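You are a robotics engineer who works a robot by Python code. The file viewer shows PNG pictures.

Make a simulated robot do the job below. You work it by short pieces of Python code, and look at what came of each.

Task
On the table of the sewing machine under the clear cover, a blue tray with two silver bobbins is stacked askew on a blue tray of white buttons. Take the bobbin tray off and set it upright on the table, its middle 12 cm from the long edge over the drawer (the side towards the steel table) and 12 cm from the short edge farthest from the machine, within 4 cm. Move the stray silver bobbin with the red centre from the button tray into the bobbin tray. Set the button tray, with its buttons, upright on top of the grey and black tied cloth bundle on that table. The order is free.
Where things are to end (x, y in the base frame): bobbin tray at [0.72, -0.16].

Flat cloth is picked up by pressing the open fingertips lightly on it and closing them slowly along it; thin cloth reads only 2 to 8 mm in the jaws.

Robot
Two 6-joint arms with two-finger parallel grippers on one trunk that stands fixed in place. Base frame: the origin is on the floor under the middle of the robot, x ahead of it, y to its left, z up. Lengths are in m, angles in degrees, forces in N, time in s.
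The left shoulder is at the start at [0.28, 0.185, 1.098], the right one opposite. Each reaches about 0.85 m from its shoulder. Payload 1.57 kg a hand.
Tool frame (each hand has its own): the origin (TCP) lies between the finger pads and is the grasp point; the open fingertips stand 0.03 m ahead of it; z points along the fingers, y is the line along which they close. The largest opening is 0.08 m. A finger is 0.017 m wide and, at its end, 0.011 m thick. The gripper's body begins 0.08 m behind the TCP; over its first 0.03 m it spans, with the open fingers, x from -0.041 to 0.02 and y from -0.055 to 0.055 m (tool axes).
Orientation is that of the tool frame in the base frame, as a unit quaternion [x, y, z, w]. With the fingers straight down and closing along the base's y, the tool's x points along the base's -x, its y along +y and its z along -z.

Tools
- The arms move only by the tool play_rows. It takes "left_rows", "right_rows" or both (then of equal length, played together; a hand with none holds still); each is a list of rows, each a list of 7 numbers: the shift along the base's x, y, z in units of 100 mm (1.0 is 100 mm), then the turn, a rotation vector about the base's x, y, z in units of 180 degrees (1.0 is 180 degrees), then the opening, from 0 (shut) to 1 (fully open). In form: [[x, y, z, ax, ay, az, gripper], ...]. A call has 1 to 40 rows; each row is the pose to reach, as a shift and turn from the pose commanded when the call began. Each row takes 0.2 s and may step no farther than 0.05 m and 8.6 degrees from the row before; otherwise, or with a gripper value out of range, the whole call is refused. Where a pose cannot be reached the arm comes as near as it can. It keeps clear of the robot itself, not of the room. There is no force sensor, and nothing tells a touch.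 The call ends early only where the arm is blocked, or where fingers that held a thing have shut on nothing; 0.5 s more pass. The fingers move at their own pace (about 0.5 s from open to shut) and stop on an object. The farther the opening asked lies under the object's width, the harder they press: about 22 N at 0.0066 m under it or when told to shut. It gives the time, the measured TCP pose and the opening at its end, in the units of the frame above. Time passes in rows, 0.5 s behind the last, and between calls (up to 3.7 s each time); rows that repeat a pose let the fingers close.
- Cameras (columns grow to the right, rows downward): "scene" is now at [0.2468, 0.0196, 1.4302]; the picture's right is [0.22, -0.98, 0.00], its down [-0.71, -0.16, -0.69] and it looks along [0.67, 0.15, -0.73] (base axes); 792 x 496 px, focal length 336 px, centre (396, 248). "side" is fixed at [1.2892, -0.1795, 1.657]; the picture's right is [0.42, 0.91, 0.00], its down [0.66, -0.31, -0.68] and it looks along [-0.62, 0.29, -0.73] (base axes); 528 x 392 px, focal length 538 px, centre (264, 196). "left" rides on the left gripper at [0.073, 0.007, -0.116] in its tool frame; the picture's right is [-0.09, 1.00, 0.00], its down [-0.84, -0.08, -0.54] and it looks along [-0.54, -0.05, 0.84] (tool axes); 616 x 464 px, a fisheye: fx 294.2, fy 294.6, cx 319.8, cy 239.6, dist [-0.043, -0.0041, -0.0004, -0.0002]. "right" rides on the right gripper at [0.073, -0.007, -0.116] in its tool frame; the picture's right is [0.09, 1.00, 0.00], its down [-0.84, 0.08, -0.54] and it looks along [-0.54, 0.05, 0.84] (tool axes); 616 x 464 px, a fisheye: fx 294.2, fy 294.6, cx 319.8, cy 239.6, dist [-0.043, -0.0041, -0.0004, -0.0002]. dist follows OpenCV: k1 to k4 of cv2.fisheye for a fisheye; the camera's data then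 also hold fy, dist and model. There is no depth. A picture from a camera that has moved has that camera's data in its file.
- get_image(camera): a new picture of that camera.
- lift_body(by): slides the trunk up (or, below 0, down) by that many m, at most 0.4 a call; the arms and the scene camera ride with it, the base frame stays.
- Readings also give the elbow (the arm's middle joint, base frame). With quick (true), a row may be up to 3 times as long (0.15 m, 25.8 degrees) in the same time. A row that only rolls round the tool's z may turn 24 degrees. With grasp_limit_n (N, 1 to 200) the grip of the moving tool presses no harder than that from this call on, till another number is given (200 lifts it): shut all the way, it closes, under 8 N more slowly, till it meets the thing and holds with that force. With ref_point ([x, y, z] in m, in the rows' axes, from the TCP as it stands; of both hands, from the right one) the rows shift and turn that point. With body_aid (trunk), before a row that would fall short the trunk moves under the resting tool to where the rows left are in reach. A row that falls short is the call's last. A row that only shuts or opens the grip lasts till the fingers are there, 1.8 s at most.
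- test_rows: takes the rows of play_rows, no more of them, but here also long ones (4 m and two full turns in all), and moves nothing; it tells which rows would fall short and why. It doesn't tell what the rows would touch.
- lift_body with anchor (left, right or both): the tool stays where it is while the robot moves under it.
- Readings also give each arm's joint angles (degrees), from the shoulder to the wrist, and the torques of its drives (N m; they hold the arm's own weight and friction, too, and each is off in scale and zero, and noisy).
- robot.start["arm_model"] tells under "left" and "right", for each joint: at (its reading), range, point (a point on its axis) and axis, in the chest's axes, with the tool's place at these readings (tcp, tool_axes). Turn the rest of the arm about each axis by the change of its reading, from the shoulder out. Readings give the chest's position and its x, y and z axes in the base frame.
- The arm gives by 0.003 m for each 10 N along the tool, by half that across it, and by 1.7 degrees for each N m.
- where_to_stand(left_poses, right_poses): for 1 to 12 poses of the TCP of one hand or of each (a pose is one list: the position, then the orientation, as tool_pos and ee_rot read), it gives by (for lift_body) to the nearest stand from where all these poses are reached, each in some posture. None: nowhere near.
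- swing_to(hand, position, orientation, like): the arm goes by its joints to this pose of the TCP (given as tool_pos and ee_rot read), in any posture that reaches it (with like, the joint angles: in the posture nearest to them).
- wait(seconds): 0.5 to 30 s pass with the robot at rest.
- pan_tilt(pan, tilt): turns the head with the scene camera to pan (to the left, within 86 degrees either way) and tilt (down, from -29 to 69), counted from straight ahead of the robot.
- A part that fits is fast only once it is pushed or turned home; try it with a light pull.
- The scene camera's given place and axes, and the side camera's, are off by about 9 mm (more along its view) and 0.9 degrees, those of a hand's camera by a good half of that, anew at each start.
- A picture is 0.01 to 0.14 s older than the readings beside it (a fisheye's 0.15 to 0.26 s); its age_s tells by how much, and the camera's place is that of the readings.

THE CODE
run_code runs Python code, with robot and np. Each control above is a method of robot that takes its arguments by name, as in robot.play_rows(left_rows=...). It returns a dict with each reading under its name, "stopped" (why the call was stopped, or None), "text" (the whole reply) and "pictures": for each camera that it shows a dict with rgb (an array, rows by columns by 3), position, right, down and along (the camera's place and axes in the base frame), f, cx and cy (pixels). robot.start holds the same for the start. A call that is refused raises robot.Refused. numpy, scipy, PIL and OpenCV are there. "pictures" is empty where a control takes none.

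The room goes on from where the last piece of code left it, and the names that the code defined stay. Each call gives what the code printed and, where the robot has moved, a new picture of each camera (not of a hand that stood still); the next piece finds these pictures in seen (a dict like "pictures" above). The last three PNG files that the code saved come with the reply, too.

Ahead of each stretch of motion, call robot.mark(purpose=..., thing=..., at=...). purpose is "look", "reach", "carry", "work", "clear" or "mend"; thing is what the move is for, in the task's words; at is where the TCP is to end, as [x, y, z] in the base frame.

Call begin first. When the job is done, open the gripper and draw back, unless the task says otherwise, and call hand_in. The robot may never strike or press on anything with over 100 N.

Request:
begin()

```text
The code runs in /workdir/runs/start0.
t: 0.0
left_tool_pos: [0.5771, 0.2631, 1.1642]
left_ee_rot: [0.0, 1.0, 0.0, 0.0]
left_width: 0.08
left_joint angles: [14.4, -3.4, 0.0, 107.9, 0.0, 75.4, -14.4]
left_joint torques: [0.22, -6.18, 0.24, -4.09, -0.02, 0.01, -0.1]
left_elbow: [0.2973, 0.1902, 1.4265]
right_tool_pos: [0.5788, -0.1914, 1.0838]
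right_ee_rot: [0.0, 1.0, 0.001, 0.0]
right_width: 0.0799
right_joint angles: [1.2, -1.1, 0.0, 121.7, 0.0, 59.4, -1.2]
right_joint torques: [0.11, -6.01, -0.46, -5.0, -0.07, 0.0, 0.02]
right_elbow: [0.3086, -0.1875, 1.4278]
trunk travel left (down, up): [-0.693, 0.297]
chest position: [0.2801, 0.0007, 1.097]
chest axes: [[1.0, 0.0, -0.0001], [0.0, 1.0, 0.0], [0.0001, 0.0, 1.0]]
head pan, tilt: [12.7, 46.5]
at 0 s; pictures: scene, right, left, side
```

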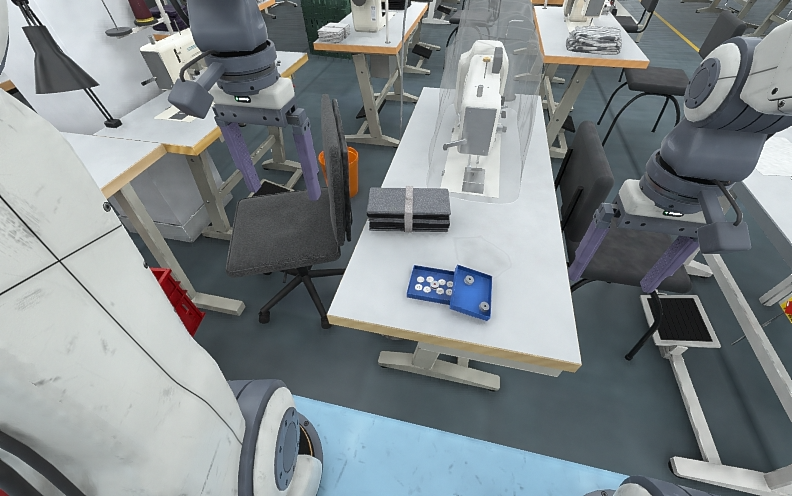

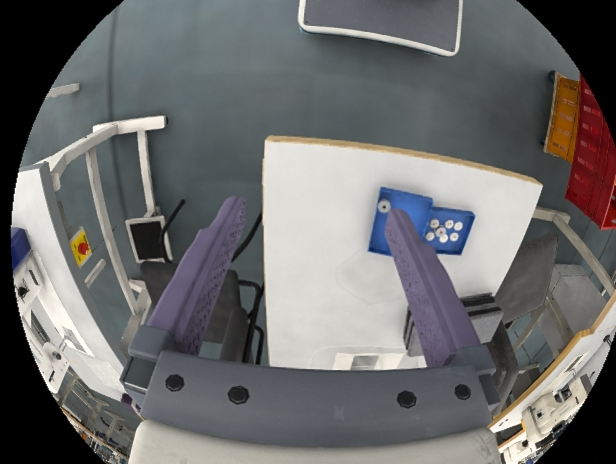

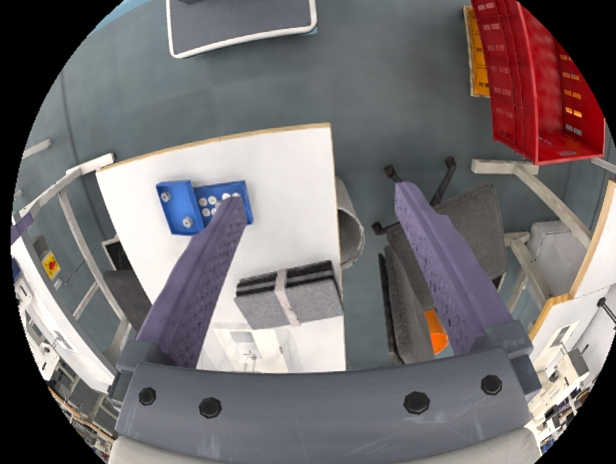

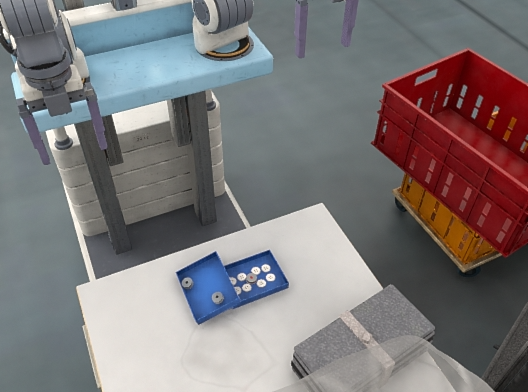

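```python
import cv2, json
from PIL import Image
S=robot.start
print(S.keys())
print(S['arm_model'])
for k,p in S['pictures'].items():
    print(k,{a:(b if a!='rgb' else b.shape) for a,b in p.items()})
def crop(p,box,s,name):
    im=p['rgb'][box[1]:box[3],box[0]:box[2]]
    im=cv2.resize(im,None,fx=s,fy=s,interpolation=cv2.INTER_CUBIC)
    Image.fromarray(im).save(name)
P0=S['pictures']
crop(P0['scene'],(350,170,520,340),6,'a.png')
crop(P0['side'],(160,230,310,340),7,'b.png')
crop(P0['right'],(350,170,520,360),6,'c.png')
```

```text
dict_keys(['stopped', 'text', 't', 'left_tool_pos', 'left_ee_rot', 'left_width', 'left_joint angles', 'left_joint torques', 'left_elbow', 'right_tool_pos', 'right_ee_rot', 'right_width', 'right_joint angles', 'right_joint torques', 'right_elbow', 'trunk travel left (down, up)', 'chest position', 'chest axes', 'head pan, tilt', 'pictures', 'arm_model'])
{'left': {'at': [14.44, -3.35, 0.0, 107.91, -0.01, 75.44, -14.44], 'range': [[-112.0, 112.0], [-18.0, 155.0], [0.0, 0.0], [2.0, 147.0], [-164.0, 164.0], [-115.0, 115.0], [-172.0, 172.0]], 'point': [[-0.0001, 0.185, -0.0999], [-0.0001, 0.185, 0.0001], [-0.0057, 0.1836, 0.0985], [0.0156, 0.189, 0.3302], [0.1117, 0.2138, 0.3411], [0.2974, 0.2616, 0.2913], [0.2974, 0.2616, 0.2213]], 'axis': [[-0.0001, 0.0, 1.0], [-0.2494, 0.9684, 0.0], [0.0, 0.0, 0.0], [-0.2494, 0.9684, 0.0], [-0.9373, -0.2414, 0.2513], [-0.2494, 0.9684, 0.0001], [0.0, -0.0001, 1.0]], 'slides': [False, False, False, False, False, False, False], 'tcp': [0.2974, 0.2616, 0.0663], 'tool_axes': [[-1.0, 0.0, 0.0], [0.0, 1.0, 0.0001], [0.0, 0.0001, -1.0]]}, 'right': {'at': [1.24, -1.12, 0.0, 121.73, -0.01, 59.38, -1.24], 'range': [[-112.0, 112.0], [-18.0, 155.0], [0.0, 0.0], [2.0, 147.0], [-164.0, 164.0], [-115.0, 115.0], [-172.0, 172.0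]], 'point': [[-0.0001, -0.185, -0.0999], [-0.0001, -0.185, 0.0001], [-0.002, -0.185, 0.0987], [0.029, -0.1856, 0.3293], [0.1273, -0.1878, 0.3124], [0.2978, -0.1915, 0.2115], [0.2978, -0.1915, 0.1415]], 'axis': [[0.0001, 0.0, -1.0], [0.0217, 0.9998, 0.0], [0.0, 0.0, 0.0], [0.0217, 0.9998, 0.0], [0.8604, -0.0187, -0.5092], [0.0216, 0.9998, -0.0001], [0.0001, -0.0001, -1.0]], 'slides': [False, False, False, False, False, False, False], 'tcp': [0.2978, -0.1915, -0.0135], 'tool_axes': [[-1.0, 0.0, -0.0001], [0.0, 1.0, -0.0001], [0.0001, -0.0001, -1.0]]}}
scene {'position': array([0.2468, 0.0196, 1.4302]), 'right': array([ 0.2199, -0.9755,  0.    ]), 'down': array([-0.7082, -0.1596, -0.6877]), 'along': array([ 0.6709,  0.1512, -0.726 ]), 'f': 335.8, 'cx': 396.0, 'cy': 248.0, 'age_s': 0.023, 'rgb': (496, 792, 3)}
right {'position': array([ 0.505 , -0.1985,  1.2   ]), 'right': array([-9.140e-02,  9.958e-01, -2.000e-04]), 'down': array([0.8367, 0.077 , 0.5422]), 'along': array([ 0.5399,  0.0494, -0.8403]), 'f': 294.2, 'cx': 319.8, 'cy': 239.6, 'fy': 294.6, 'dist': array([-0.043 , -0.0041, -0.0004, -0.0002]), 'model': 'fisheye', 'age_s': 0.19, 'rgb': (464, 616, 3)}
left {'position': array([0.505 , 0.2688, 1.2797]), 'right': array([ 9.250e-02,  9.957e-01, -5.000e-04]), 'down': array([ 0.8384, -0.0776,  0.5395]), 'along': array([ 0.5372, -0.0504, -0.842 ]), 'f': 294.2, 'cx': 319.8, 'cy': 239.6, 'fy': 294.6, 'dist': array([-0.043 , -0.0041, -0.0004, -0.0002]), 'model': 'fisheye', 'age_s': 0.17, 'rgb': (464, 616, 3)}
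side {'position': array([ 1.2892, -0.1795,  1.657 ]), 'right': array([0.4189, 0.908 , 0.    ]), 'down': array([ 0.6637, -0.3062, -0.6824]), 'along': array([-0.6196,  0.2859, -0.731 ]), 'f': 538.5, 'cx': 264.0, 'cy': 196.0, 'age_s': 0.095, 'rgb': (392, 528, 3)}
at 0 s; pictures: a.png, b.png, c.png
```

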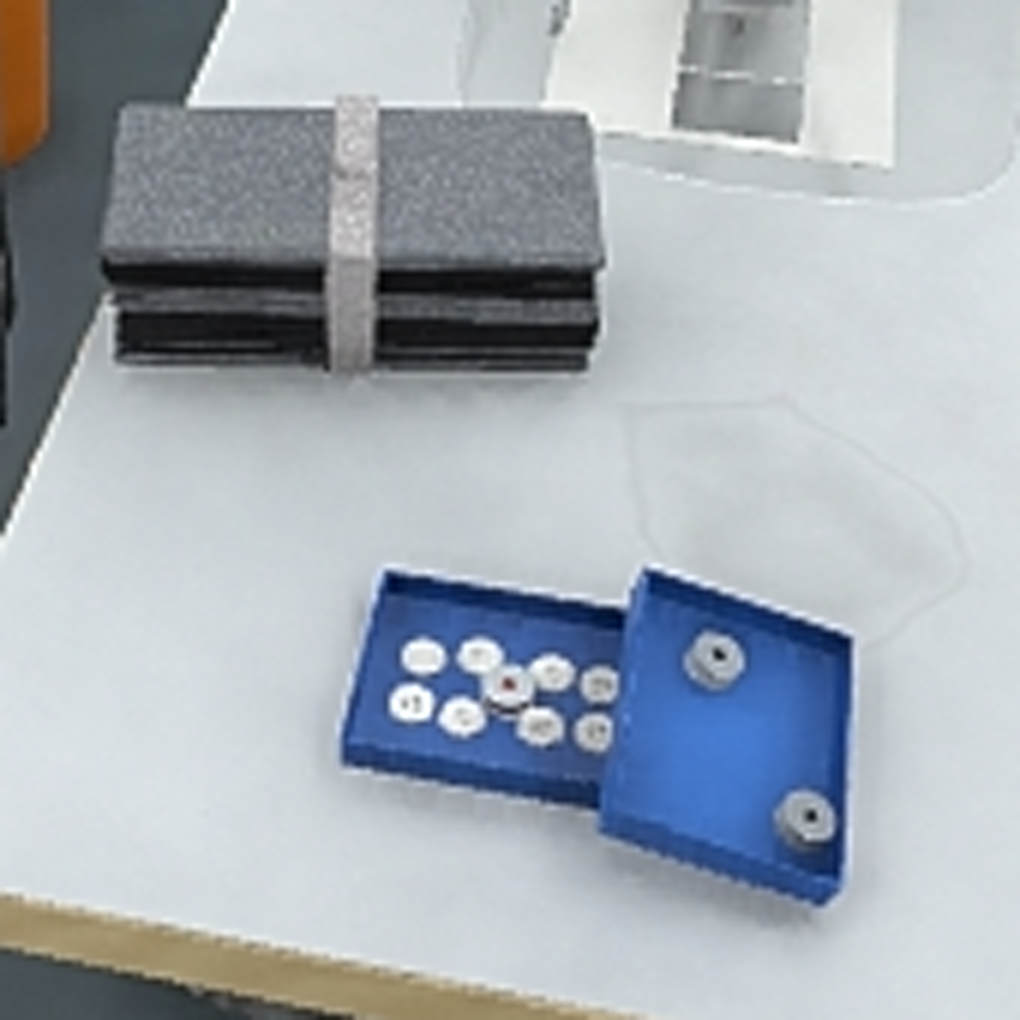

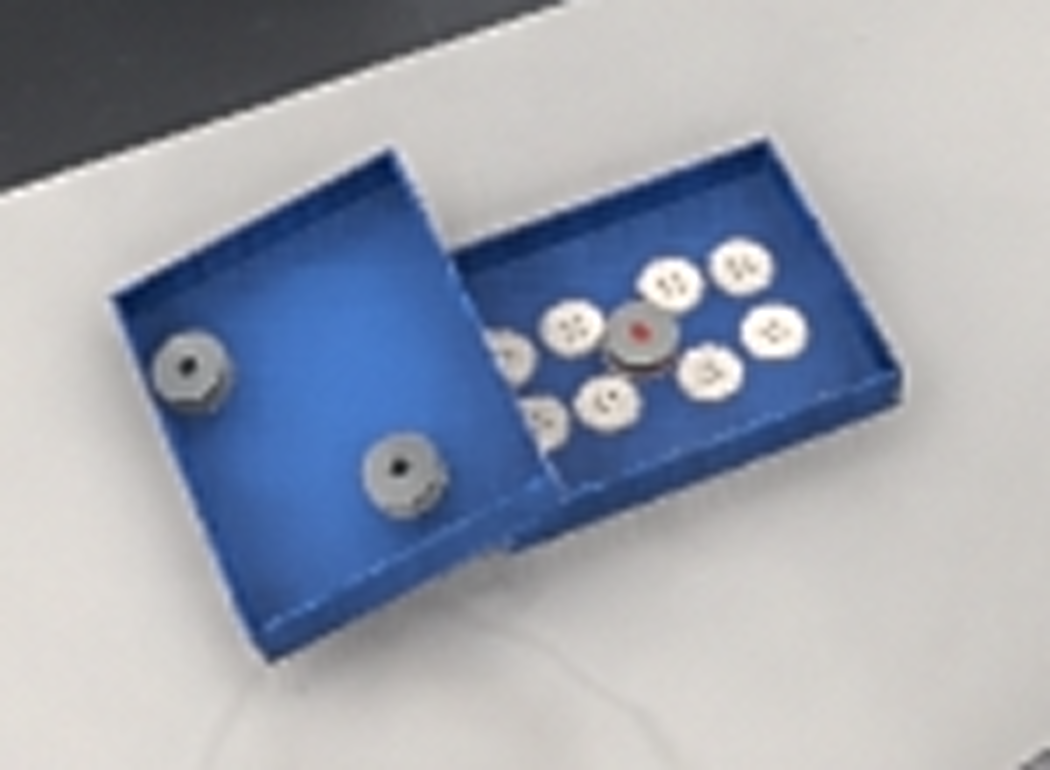

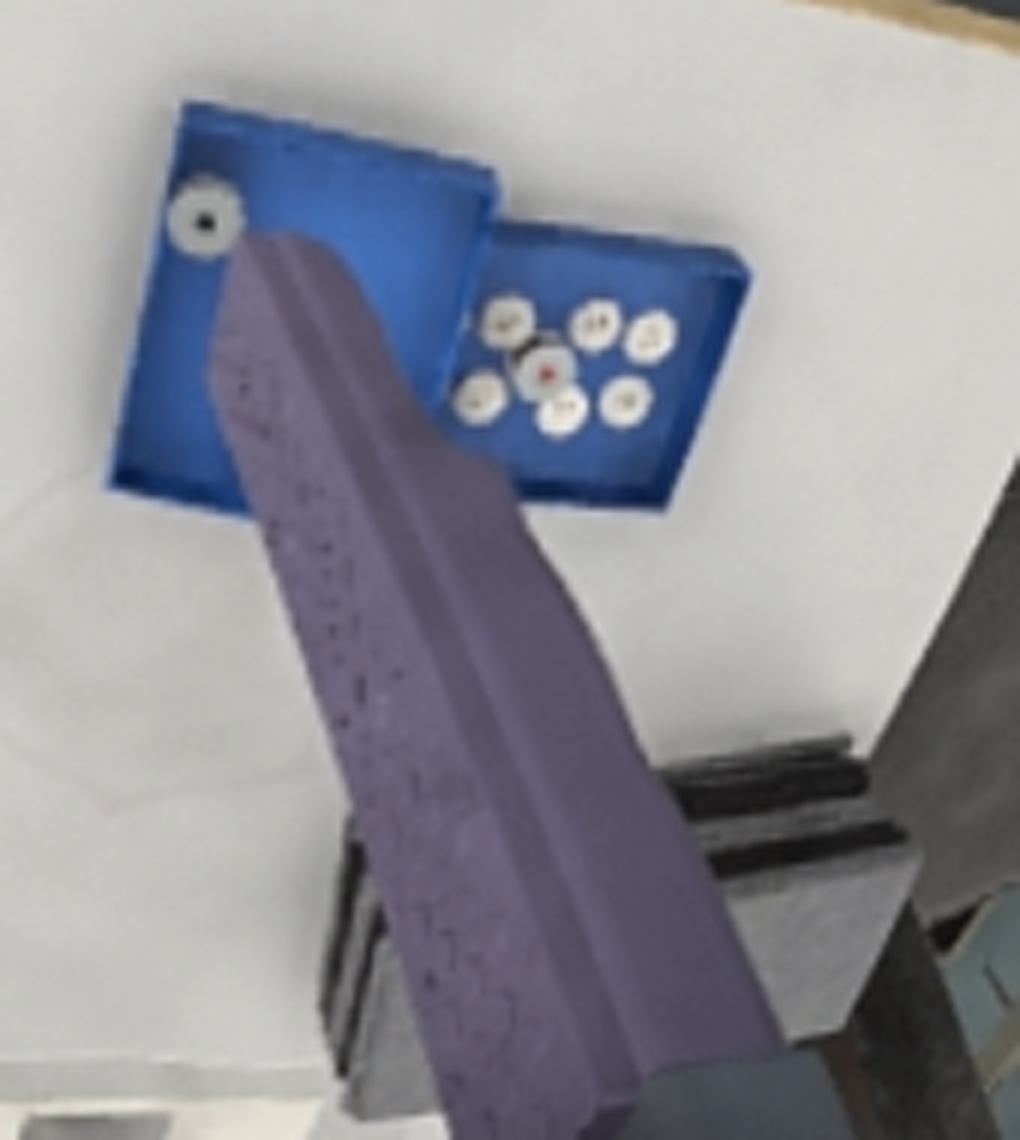

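```python
from scipy.spatial.transform import Rotation as Rot
from scipy.optimize import least_squares
def Rc(p): return np.array([p['right'],p['down'],p['along']]).T
def ray(p,uv):
    if p.get('model')=='fisheye':
        K=np.array([[p['f'],0,p['cx']],[0,p['fy'],p['cy']],[0,0,1]])
        n=cv2.fisheye.undistortPoints(np.array([[uv]],float),K,np.array(p['dist'],float))[0,0]
    else:
        n=[(uv[0]-p['cx'])/p['f'],(uv[1]-p['cy'])/p['f']]
    d=Rc(p)@np.array([n[0],n[1],1.]); return np.array(p['position']),d/np.linalg.norm(d)
def proj(p,X):
    X=np.atleast_2d(X); c=(X-p['position'])@Rc(p)
    if p.get('model')=='fisheye':
        r=np.hypot(c[:,0],c[:,1]); th=np.arctan2(r,c[:,2]); k=p['dist']
        td=th*(1+k[0]*th**2+k[1]*th**4+k[2]*th**6+k[3]*th**8)
        return np.c_[p['cx']+p['f']*td*c[:,0]/r,p['cy']+p['fy']*td*c[:,1]/r]
    return np.c_[p['cx']+p['f']*c[:,0]/c[:,2],p['cy']+p['f']*c[:,1]/c[:,2]]
def tri(obs):
    A=np.zeros((3,3));b=np.zeros(3)
    for p,uv in obs:
        o,d=ray(p,uv);M=np.eye(3)-np.outer(d,d);A+=M;b+=M@o
    X=np.linalg.solve(A,b)
    return X,[np.round(proj(p,X)[0]-uv,1) for p,uv in obs]
def onz(p,uv,z):
    o,d=ray(p,uv);return o+d*(z-o[2])/d[2]
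def uc(box,s,x,y): return np.array([box[0]+(x+.5)/s-.5,box[1]+(y+.5)/s-.5])
crop(P0['left'],(140,165,270,250),8,'a.png')
crop(P0['left'],(220,245,360,345),7,'b.png')
crop(P0['side'],(280,270,450,392),6,'c.png')
```

```text
at 0 s; pictures: a.png, b.png, c.png
```

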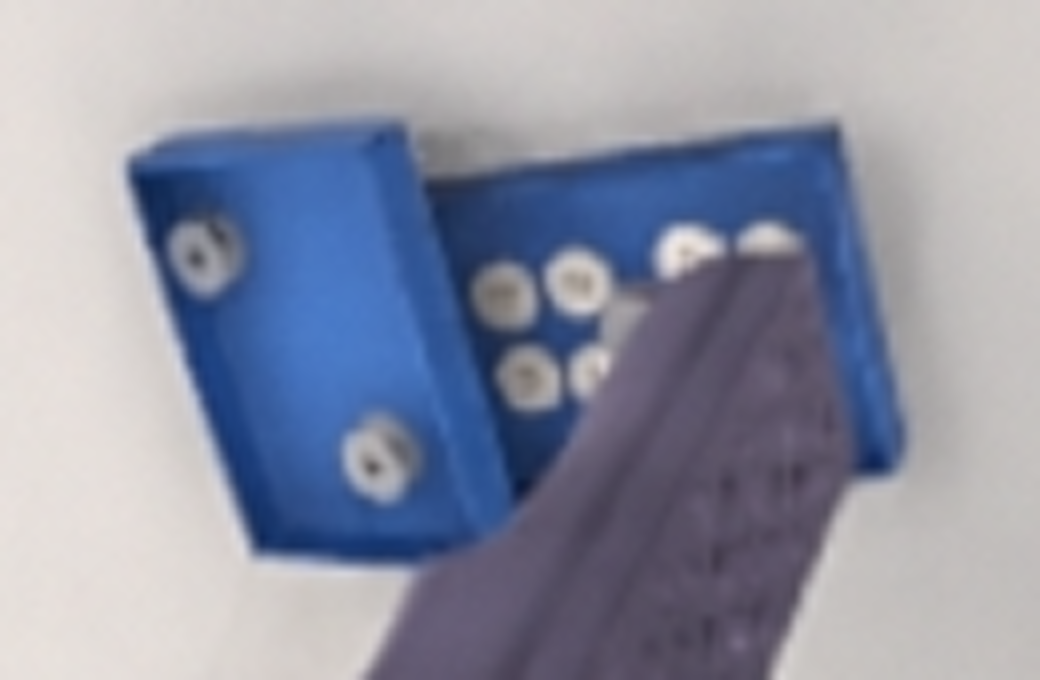

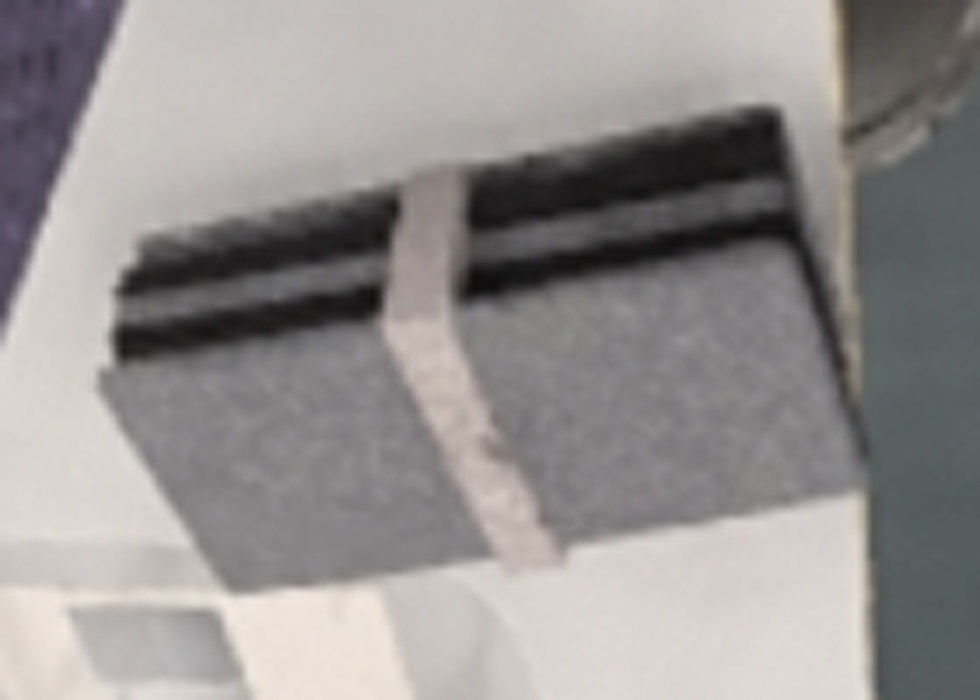

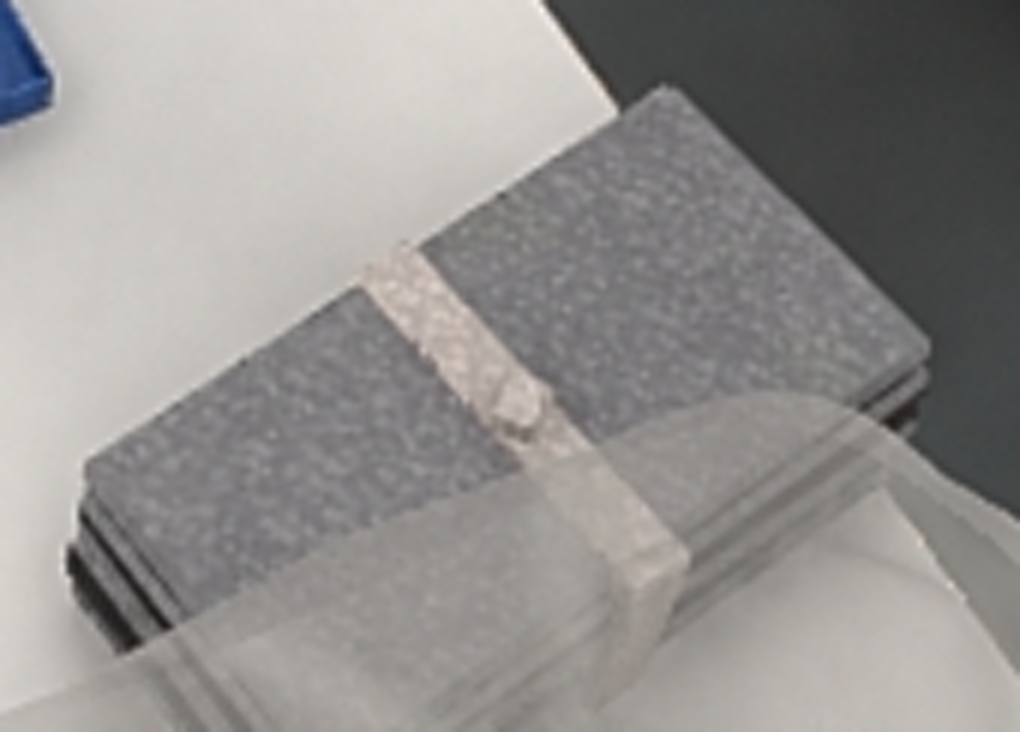

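```python
sc=lambda x,y:('scene',uc((350,170),6,x,y))
sd=lambda x,y:('side',uc((160,230),7,x,y))
rt=lambda x,y:('right',uc((350,170),6,x,y))
lf=lambda x,y:('left',uc((140,165),8,x,y))
lf2=lambda x,y:('left',uc((220,245),7,x,y))
sd2=lambda x,y:('side',uc((280,270),6,x,y))
OB={
'A_fl':[sc(645,570),sd(548,478)],
'A_fr':[sc(855,638),sd(258,632),rt(108,488),lf(255,555)],
'A_nr':[sc(840,885),sd(108,298),rt(183,118),lf(130,162)],
'A_nl':[sc(603,815),sd(393,148),rt(497,185),lf(375,145)],
'B_fl':[sc(385,572),sd(902,372),rt(668,512),lf(898,470)],
'B_nl':[sc(342,738),sd(768,138),rt(750,272),lf(828,155)],
'b1':[sc(718,654),sd(400,467),lf(372,465)],
'b2':[sc(811,817),sd(187,367),rt(206,222),lf(196,258)],
'red':[sc(509,684),sd(640,331),rt(546,373)],
'bt1':[sc(411,704),sd(741,266),rt(651,336)],
'bt2':[sc(423,656),sd(774,331),rt(626,402)],
'bt3':[sc(540,726),sd(573,327),rt(508,321),lf(578,282)],
'C_fl':[sc(123,105),lf2(865,490),sd2(932,345)],
'C_fr':[sc(590,113),lf2(232,592)],
'C_nr':[sc(605,265),lf2(100,372),sd2(85,465)],
'C_nl':[sc(102,255),lf2(790,237),sd2(668,85),rt(922,848)],
'T_nl':[('scene',np.array([328,314.])),('side',np.array([323,203.])),('right',np.array([542,184.])),('left',np.array([331,126.]))],
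'T_nr':[('scene',np.array([582,364.])),('side',np.array([77,286.])),('right',np.array([266,140.])),('left',np.array([96,172.]))],
}
X0={}
for k,o in OB.items():
    X,r=tri([(P0[c],uv) for c,uv in o]);X0[k]=X;print(k,X.round(4),r)
def adj(p,d):
    q=dict(p);R=Rc(p);R2=R@Rot.from_rotvec(d[3:]).as_matrix()
    q['position']=p['position']+R@d[:3];q['right'],q['down'],q['along']=R2.T;return q
cams=['scene','side','right','left'];keys=list(OB)
sig={'scene':[.005,.005,.008]+[np.radians(.55)]*3,'side':[.005,.005,.008]+[np.radians(.55)]*3,'right':[.003,.003,.004]+[np.radians(.3)]*3,'left':[.003,.003,.004]+[np.radians(.3)]*3}
def res(v):
    r=[];Q={}
    for i,c in enumerate(cams):
        d=v[6*i:6*i+6];Q[c]=adj(P0[c],d);r+=list(d/sig[c])
    for j,k in enumerate(keys):
        X=v[24+3*j:27+3*j]
        for c,uv in OB[k]: r+=list((proj(Q[c],X)[0]-uv)/(0.5 if k[0] not in 'TC' else 1))
    return np.array(r)
v=least_squares(res,np.r_[np.zeros(24),np.concatenate([X0[k] for k in keys])],x_scale=0.01).x
D={c:v[6*i:6*i+6] for i,c in enumerate(cams)}
for c in cams: print(c,D[c][:3].round(4),np.degrees(D[c][3:]).round(2))
X1={k:v[24+3*j:27+3*j] for j,k in enumerate(keys)}
Q0={c:adj(P0[c],D[c]) for c in cams}
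for k in keys: print(k,X1[k].round(4),[np.round(proj(Q0[c],X1[k])[0]-uv,1) for c,uv in OB[k]])
```

```text
A_fl [ 0.7891 -0.0043  0.8215] [array([-1.4, -0.5]), array([-1.8,  0.6])]
A_fr [ 0.7833 -0.087   0.7919] [array([-3.7,  3.7]), array([-3.3,  1.5]), array([2.2, 0.5]), array([-1.8,  4.7])]
A_nr [ 0.6674 -0.0868  0.7904] [array([-3.4,  4. ]), array([-1.8,  1.3]), array([ 2.8, -0.4]), array([-2.4,  5.5])]
A_nl [ 0.6676 -0.0011  0.8086] [array([-2.3,  3.6]), array([-1.9,  2.3]), array([ 4.3, -0.1]), array([-2.3,  5. ])]
B_fl [0.7807 0.1025 0.7869] [array([-3.1,  3.6]), array([-2.,  2.]), array([2.3, 0.3]), array([-2.4,  5.3])]
B_nl [0.6943 0.1025 0.787 ] [array([-3. ,  3.7]), array([-1.9,  2.5]), array([3.6, 0.9]), array([-2.9,  4.9])]
b1 [ 0.7565 -0.0336  0.8007] [array([-3.6,  3.5]), array([-1.6,  0.2]), array([-1.6,  5.2])]
b2 [ 0.6967 -0.0751  0.7891] [array([-3.4,  3.5]), array([-2.4,  1.2]), array([ 2.4, -0.4]), array([-2. ,  5.2])]
red [0.7389 0.0402 0.7901] [array([-1.3,  1.6]), array([-3.1,  1.7]), array([2.3, 3.2])]
bt1 [0.7265 0.0767 0.7826] [array([-1.2,  1.6]), array([-3. ,  1.9]), array([2.4, 3. ])]
bt2 [0.7504 0.076  0.783 ] [array([-1.1,  1.8]), array([-2.9,  1.8]), array([2.3, 3.2])]
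bt3 [0.7233 0.0281 0.7783] [array([-2.8,  3.7]), array([-2.3,  1.8]), array([3. , 0.2]), array([-2. ,  5.2])]
C_fl [0.9948 0.2715 0.8438] [array([-2.3,  3. ]), array([-1.5,  4.5]), array([-0.8,  0.6])]
C_fr [1.0484 0.0503 0.8325] [array([-1.6,  4. ]), array([-0.9,  4.7])]
C_nr [0.9278 0.0369 0.8433] [array([-4. ,  3.4]), array([-2.2,  5. ]), array([-2.1,  1.3])]
C_nl [0.8914 0.2527 0.8373] [array([-2.6,  3.8]), array([-2.6,  4.7]), array([-1.5,  2.8]), array([2.3, 1.2])]
T_nl [0.6117 0.2722 0.7639] [array([-4.8,  3.8]), array([-2.4,  2.6]), array([3.1, 1.1]), array([-3.5,  6. ])]
T_nr [ 0.6072 -0.2677  0.7774] [array([-6.4,  3.7]), array([-2.4,  0.4]), array([ 0.5, -2. ]), array([-2.3,  5.6])]
scene [0.0008 0.0052 0.0026] [-0.58 -0.74  0.27]
side [ 0.0005  0.0002 -0.0045] [-0.46 -0.06  0.06]
right [ 0.0016 -0.0013 -0.0051] [0.25 0.05 0.14]
left [-0.0005  0.0026  0.0041] [-0.29  0.03 -0.23]
A_fl [ 0.7863 -0.0009  0.8001] [array([0.4, 0.1]), array([ 0.3, -0.1])]
A_fr [ 0.7859 -0.0856  0.7812] [array([-0.4, -0.3]), array([-0.6,  0.1]), array([0.2, 0. ]), array([ 0.2, -0.1])]
A_nr [ 0.6684 -0.0858  0.7796] [array([0. , 0.3]), array([ 0.4, -0.1]), array([-0.1,  0. ]), array([-0.2,  0.3])]
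A_nl [0.6684 0.0008 0.7989] [array([ 0.9, -0.2]), array([0.1, 0.5]), array([ 0.7, -0. ]), array([ 0. , -0.4])]
B_fl [0.7823 0.1059 0.7774] [array([-0.3, -0.2]), array([ 0.1, -0.3]), array([-0.4, -0.4]), array([-0. ,  0.3])]
B_nl [0.6949 0.1056 0.7775] [array([-0.1,  0.1]), array([-0. ,  0.3]), array([0.2, 0.5]), array([-0.3, -0.5])]
b1 [ 0.7593 -0.0336  0.7884] [array([0.2, 0.1]), array([ 0. , -0.1]), array([0.2, 0.1])]
b2 [ 0.6982 -0.0738  0.7784] [array([-0.1, -0.3]), array([-0. , -0.2]), array([-0.3, -0.2]), array([0.2, 0.1])]
red [0.7378 0.0459 0.7741] [array([ 0., -0.]), array([0., 0.]), array([ 0., -0.])]
bt1 [0.725  0.0832 0.7668] [array([ 0., -0.]), array([ 0., -0.]), array([-0., -0.])]
bt2 [0.7494 0.0823 0.7672] [array([0.2, 0.1]), array([ 0.1, -0. ]), array([0., 0.])]
bt3 [0.7246 0.0306 0.7682] [array([ 0.2, -0. ]), array([-0.1, -0.1]), array([ 0. , -0.1]), array([0.3, 0.1])]
C_fl [0.9991 0.2755 0.8317] [array([0.7, 0. ]), array([-0. , -0.3]), array([ 0.4, -0.2])]
C_fr [1.0401 0.0565 0.8312] [array([-0.,  0.]), array([-0.,  0.])]
C_nr [0.9313 0.039  0.8319] [array([-0.9, -0.1]), array([-0.5,  0. ]), array([-0.1,  0.2])]
C_nl [0.8932 0.2575 0.8291] [array([-0.1,  0.1]), array([-0.3,  0.1]), array([0.2, 0. ]), array([ 0.2, -0.1])]
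T_nl [0.6108 0.277  0.754 ] [array([-1.8,  0.7]), array([-0.9,  0.1]), array([-0.3,  0.5]), array([-0.4,  0.8])]
T_nr [ 0.6079 -0.2703  0.7649] [array([-1.7,  0.3]), array([-0.4, -0.1]), array([-0.7, -0.1]), array([-0.6,  0.6])]
at 0 s; pictures: none, as the robot has not moved
```

```python
from scipy.spatial.transform import Slerp
from scipy.interpolate import PchipInterpolator
RD=Rot.from_quat([0,1,0,0])
CMD={'right':[np.array([0.578,-0.1915,1.0838]),RD,1.0],'left':[np.array([0.5777,0.2622,1.1638]),RD,1.0]}
def ori(rx=0,ry=0,rz=0): return Rot.from_euler('z',rz,degrees=True)*Rot.from_euler('x',rx,degrees=True)*Rot.from_euler('y',ry,degrees=True)*RD
def tcp_of_tip(tip,R): return np.array(tip)-0.03*R.apply([0,0,1])
def path(hand,wps,ns):
    """wps: list of (pos,R,grip); ns: rows to each; smooth, eased at both ends"""
    p0,R0,g0=CMD[hand]
    K=[np.r_[0,0,0,0,0,0,g0]]+[np.r_[(np.array(p)-p0)*10,(R*R0.inv()).as_rotvec()/np.pi,g] for p,R,g in wps]
    T=np.r_[0,np.cumsum(ns)]
    f=PchipInterpolator(np.r_[-1,T,T[-1]+1],np.array([K[0]]+K+[K[-1]]))
    rows=f(np.arange(1,T[-1]+1));rows[:,6]=np.clip(rows[:,6],0,1)
    d=np.diff(np.vstack([K[0],rows]),axis=0)
    print('rows',len(rows),'max step mm',(np.linalg.norm(d[:,:3],axis=1).max()*100).round(1),'deg',(np.linalg.norm(d[:,3:6],axis=1).max()*180).round(1))
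    return rows
def commit(hand,row):
    p0,R0,g0=CMD[hand];CMD[hand]=[p0+np.array(row[:3])/10,Rot.from_rotvec(np.array(row[3:6])*np.pi)*R0,float(row[6])]
def go(hand,wps,ns,**kw):
    rows=path(hand,wps,ns)
    r=robot.play_rows(**{hand+'_rows':rows.tolist()},**kw)
    commit(hand,rows[-1]);print(r['text']);print('stopped',r['stopped'],'cmd',CMD[hand][0].round(4),CMD[hand][1].as_quat().round(4))
    return r
tilt=12.5
RA=ori(rx=tilt);print(RA.apply([0,0,1]))
nA=-RA.apply([0,0,1])
W=np.array([0.7274,-0.001,0.7995])
pre=W+0.07*nA
rows=path('right',[(pre+[-0.03,-0.035,0.075],ori(rx=10),0.5),(pre,RA,0.35)],[7,4])
print(robot.test_rows(right_rows=rows.tolist())['text'])
for th in (15,20,25):
    R1=ori(ry=-th);R2=ori(ry=-th,rz=10)
    print(th,R1.apply([0,0,1]),robot.where_to_stand(left_poses=[list(tcp_of_tip([0.738,0.105,0.766],R1))+list(R1.as_quat()),list(tcp_of_tip([0.955,0.235,0.84],R2))+list(R2.as_quat()),list(tcp_of_tip([0.955,0.235,0.88],R2))+list(R2.as_quat())])['text'])
```

```text
[ 0.          0.21643961 -0.97629601]
rows 11 max step mm 44.3 deg 1.9
every row is in reach
15 [ 0.25881905  0.         -0.96592583] by: None
20 [ 0.34202014  0.         -0.93969262] by: 0.0
25 [ 0.42261826  0.         -0.90630779] by: 0.0
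at 0 s; pictures: scene, side
```

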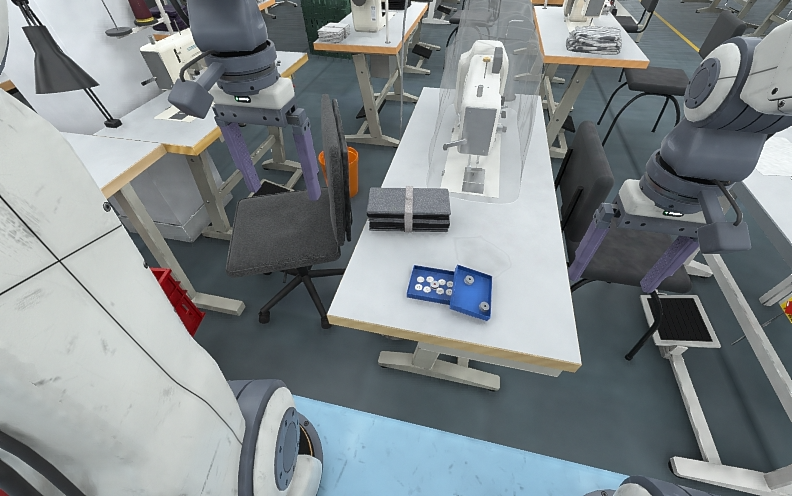

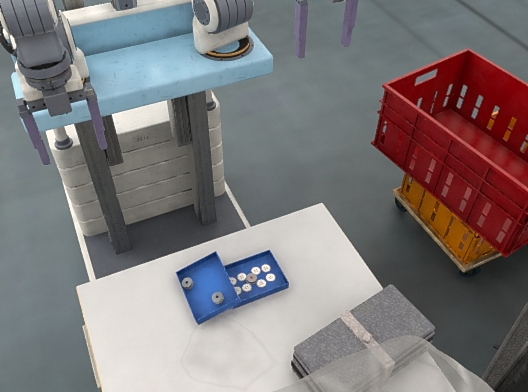

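```python
robot.mark(purpose='reach',thing='bobbin tray',at=(W+0.017*nA).tolist())
r=go('right',[(pre+[-0.03,-0.035,0.075],ori(rx=10),0.5),(pre,RA,0.35)],[7,4])
```

```text
rows 11 max step mm 44.3 deg 1.9
t: 2.9
left_tool_pos: [0.5773, 0.2631, 1.1641]
left_ee_rot: [0.0, 1.0, 0.0, 0.0]
left_width: 0.08
left_joint angles: [14.4, -3.3, 0.0, 107.9, 0.0, 75.4, -14.4]
left_joint torques: [0.22, -5.75, 0.3, -4.17, -0.01, 0.02, -0.1]
left_elbow: [0.2973, 0.1902, 1.4265]
right_tool_pos: [0.7263, -0.0149, 0.8664]
right_ee_rot: [-0.002, 0.994, 0.108, 0.0]
right_width: 0.0291
right_joint angles: [-15.2, 46.0, 0.0, 97.3, 21.1, 35.3, -2.0]
right_joint torques: [0.51, -14.53, -0.26, -3.78, 0.16, -0.09, -0.06]
right_elbow: [0.531, -0.1141, 1.2989]
right joints allow a turn about the tool's z of: [170.0, -170.0]
trunk travel left (down, up): [-0.693, 0.297]
chest position: [0.2801, 0.0007, 1.097]
chest axes: [[1.0, 0.0, -0.0001], [0.0, 1.0, 0.0], [0.0001, 0.0, 1.0]]
head pan, tilt: [12.7, 46.5]
stopped None cmd [ 0.7274 -0.0162  0.8678] [0.     0.9941 0.1089 0.    ]
at 3 s; pictures: scene, right, side
```

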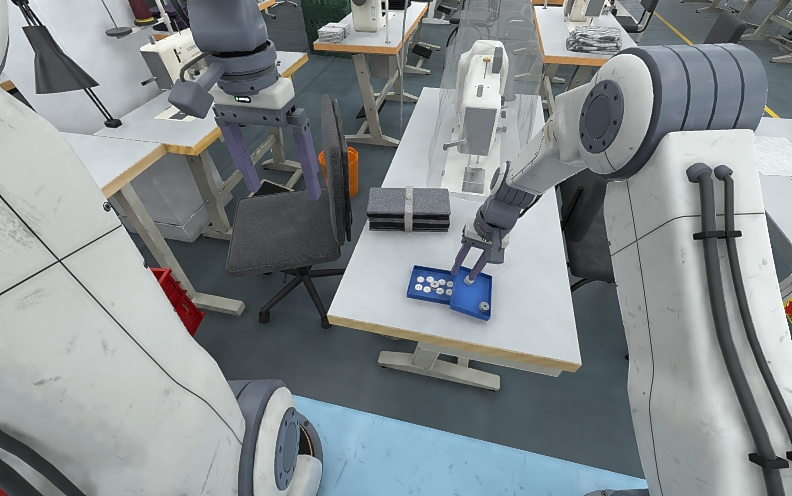

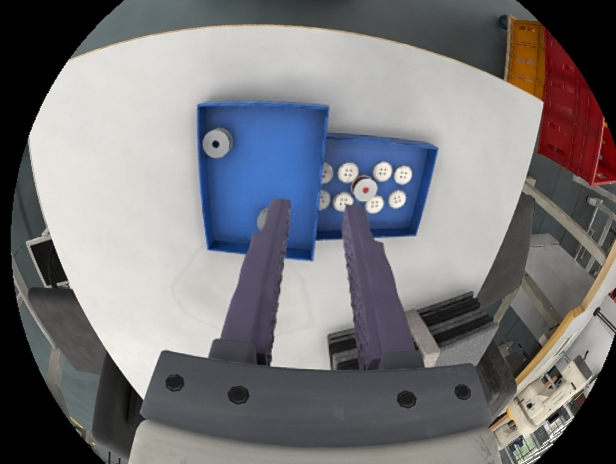

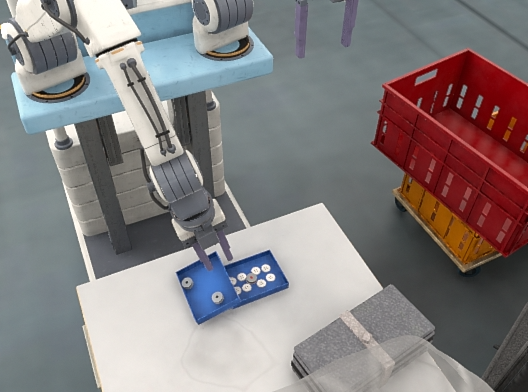

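```python
P1=dict(seen)
print({a:b for a,b in P1['right'].items() if a!='rgb'})
q=adj(P1['right'],D['right'])
for k in keys: print(k,proj(q,X1[k]).round(1), ((proj(q,X1[k])[0]-[185,90]+.5)*5-.5).round(0))
crop(P1['right'],(185,90,450,275),5,'a.png')
crop(P1['side'],(160,210,310,340),7,'b.png')
crop(P1['scene'],(400,220,520,330),8,'c.png')
```

```text
{'position': array([ 0.6549, -0.0463,  0.9801]), 'right': array([-0.0954,  0.9724,  0.2129]), 'down': array([ 0.8374, -0.0372,  0.5454]), 'along': array([ 0.5382,  0.2303, -0.8107]), 'f': 294.2, 'cx': 319.8, 'cy': 239.6, 'fy': 294.6, 'dist': array([-0.043 , -0.0041, -0.0004, -0.0002]), 'model': 'fisheye', 'age_s': 0.197}
A_fl [[309.  255.5]] [622. 829.]
A_fr [[204.4 246. ]] [ 99. 782.]
A_nr [[194.5  99.5]] [50. 49.]
A_nl [[325.9 101.7]] [707.  60.]
B_fl [[413.7 232.1]] [1146.  712.]
B_nl [[435.3 145.1]] [1254.  278.]
b1 [[266.5 219.4]] [410. 649.]
b2 [[211.5 138.9]] [135. 246.]
red [[363.3 186.3]] [893. 483.]
bt1 [[401.4 171.1]] [1084.  407.]
bt2 [[395.4 196. ]] [1054.  532.]
bt3 [[345.8 168.2]] [806. 393.]
C_fl [[474.6 363.7]] [1450. 1371.]
C_fr [[341.3 411.5]] [ 784. 1609.]
C_nr [[341.3 377.3]] [ 783. 1439.]
C_nl [[497.8 320.2]] [1566. 1153.]
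T_nl [[539.9  99.4]] [1777.   49.]
T_nr [[26.5 75.5]] [-790.  -71.]
at 3 s; pictures: a.png, b.png, c.png
```

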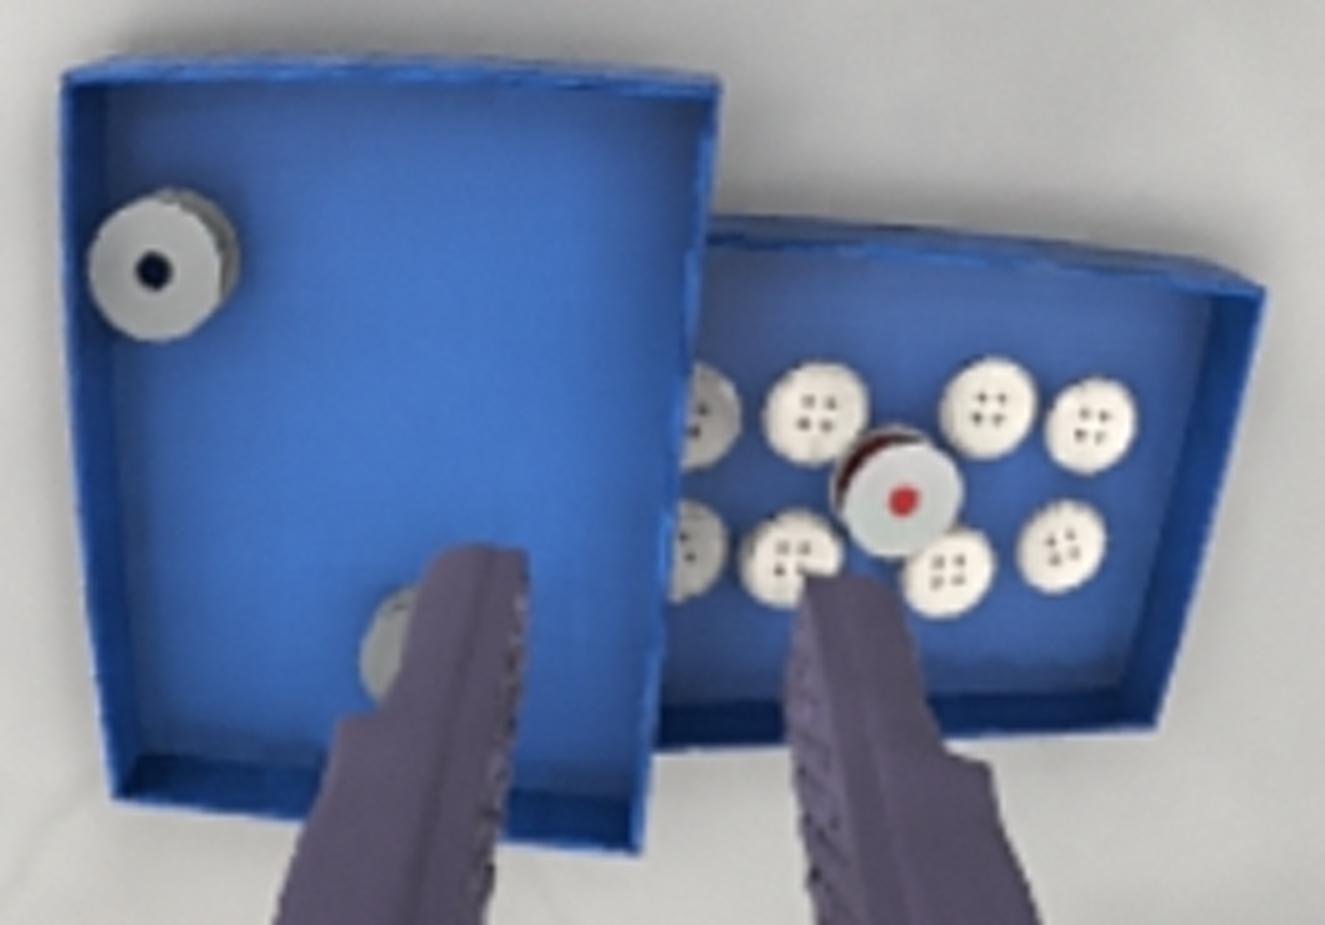

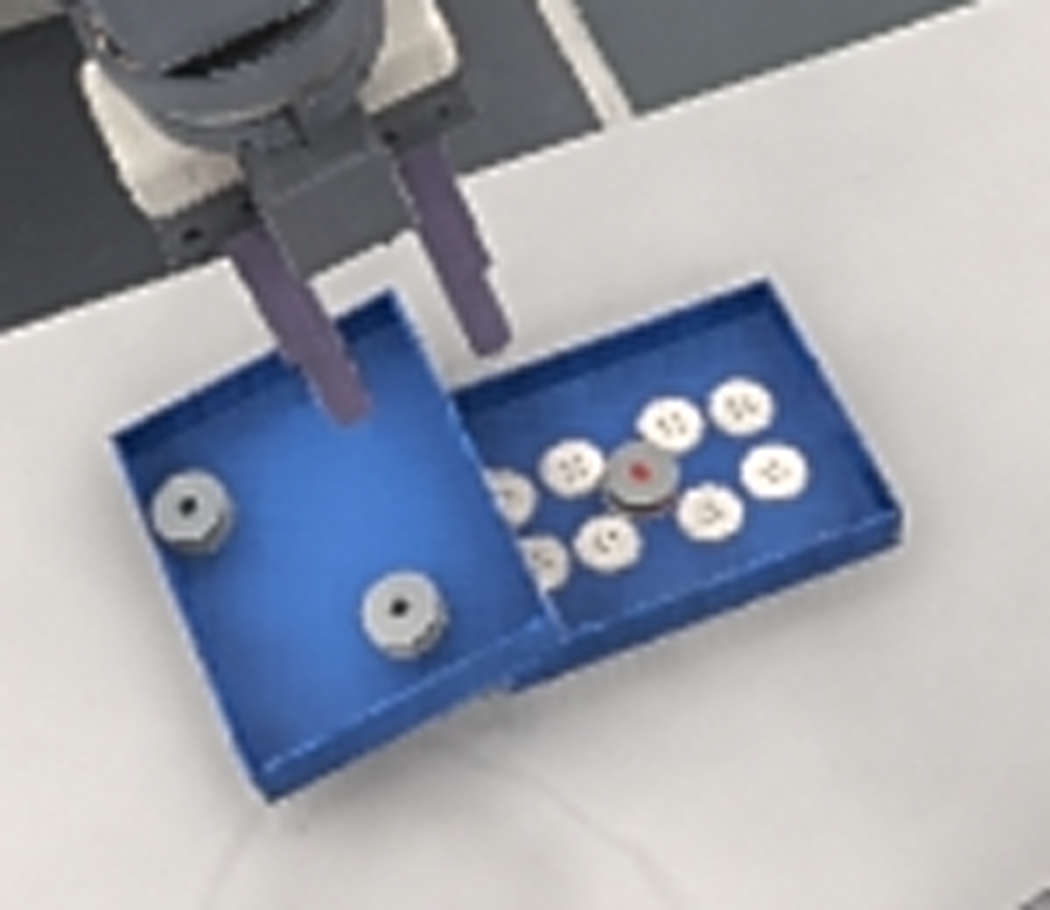

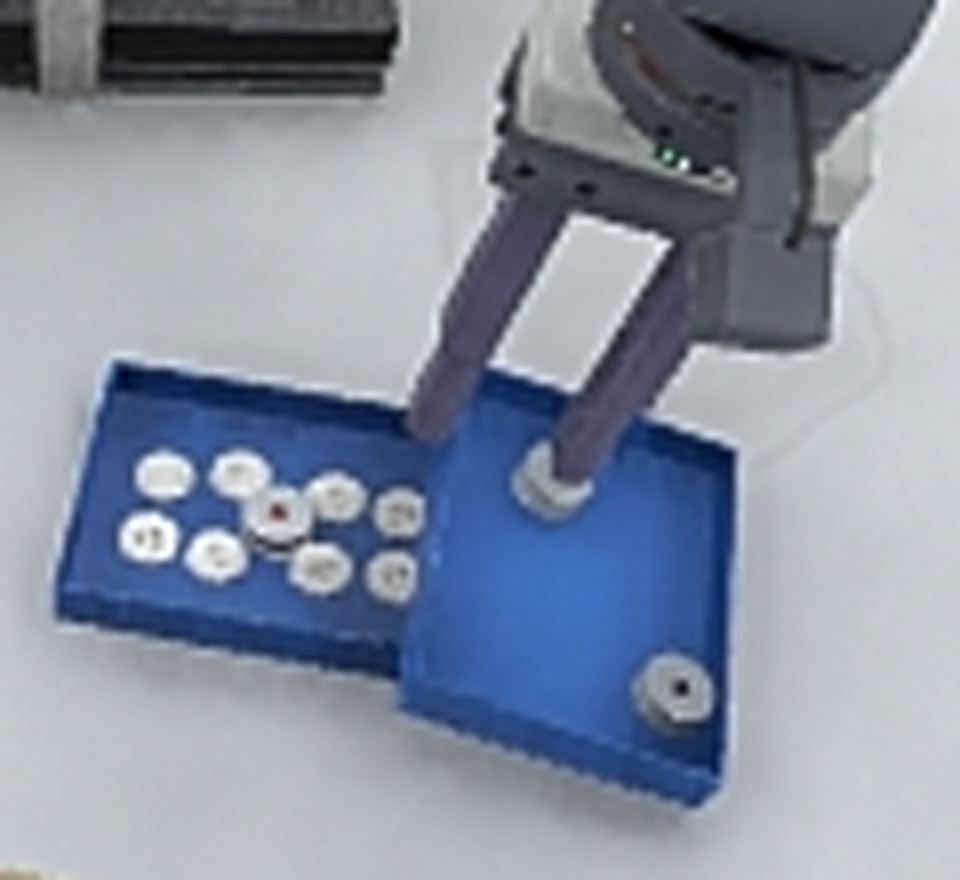

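```python
SH={c:(c,P0[c]) for c in cams}   # shot name -> (camera, picture)
SH['r1']=('right',P1['right'])
r1=lambda x,y:('r1',uc((185,90),5,x,y))
for k,xy in {'A_fl':(641,855),'A_fr':(112,799),'A_nr':(62,76),'A_nl':(720,83),'B_fl':(1157,729),'B_nl':(1266,290),'b2':(153,270),'red':(903,500),'bt1':(1092,426),'bt2':(1063,548),'bt3':(817,413)}.items(): OB[k].append(r1(*xy))
OB['bt4']=[r1(990,409),sd(671,286),sc(462,716),rt(597,325)]
OB['bt5']=[r1(949,572),sd(710,373),sc(481,654),rt(562,411)]
OB['bt6']=[r1(793,559),sd(608,403),sc(551,672),rt(481,398)]
def toolpose(p,hand):
    # tool pose from the hand camera's data
    R=Rc(p)@CT[hand][1].T; return p['position']-R@CT[hand][0],R
CT={}
for h in ('right','left'):
    R=Rot.from_quat(S[h+'_ee_rot']).as_matrix()
    CT[h]=(np.array([0.073,-0.007 if h=='right' else 0.007,-0.116]),R.T@Rc(P0[h]))
print(toolpose(P1['right'],'right'),toolpose(P0['right'],'right'))
FIX=[] # (shot,uv,toolpose,local,usex,sigma)
tp1=toolpose(P1['right'],'right');tp0=toolpose(P0['right'],'right');tl0=toolpose(P0['left'],'left')
w=0.0291
FIX+=[('r1',r1(527,550)[1],tp1,[0,-w/2,.03],1,1.),('r1',r1(805,575)[1],tp1,[0,w/2,.03],1,1.)]
FIX+=[('side',uc((160,210),7,350,412),tp1,[0,-w/2-.005,.029],0,.8),('side',uc((160,210),7,490,343),tp1,[0,w/2+.005,.029],0,.8)]
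FIX+=[('scene',uc((400,220),8,575,470),tp1,[0,-w/2-.005,.029],0,.8),('scene',uc((400,220),8,430,430),tp1,[0,w/2+.005,.029],0,.8)]
crop(P0['right'],(200,180,440,260),5,'a.png')
crop(P0['left'],(200,165,440,245),5,'b.png')
crop(P0['side'],(0,0,380,190),4,'c.png')
```

```text
(array([ 0.72765795, -0.01411137,  0.86828044]), array([[-9.99946320e-01, -3.92881634e-03, -1.81576126e-03],
       [-4.33637000e-03,  9.76398616e-01,  2.15838637e-01],
       [ 8.19810000e-04,  2.15906419e-01, -9.76474651e-01]])) (array([ 0.57799433, -0.19126678,  1.08400459]), array([[-9.99912860e-01,  8.08379383e-05,  1.11167794e-06],
       [-8.08400000e-05,  9.99985079e-01,  1.96055208e-03],
       [ 9.50000000e-07,  2.03958786e-03, -1.00008289e+00]]))
at 3 s; pictures: a.png, b.png, c.png
```

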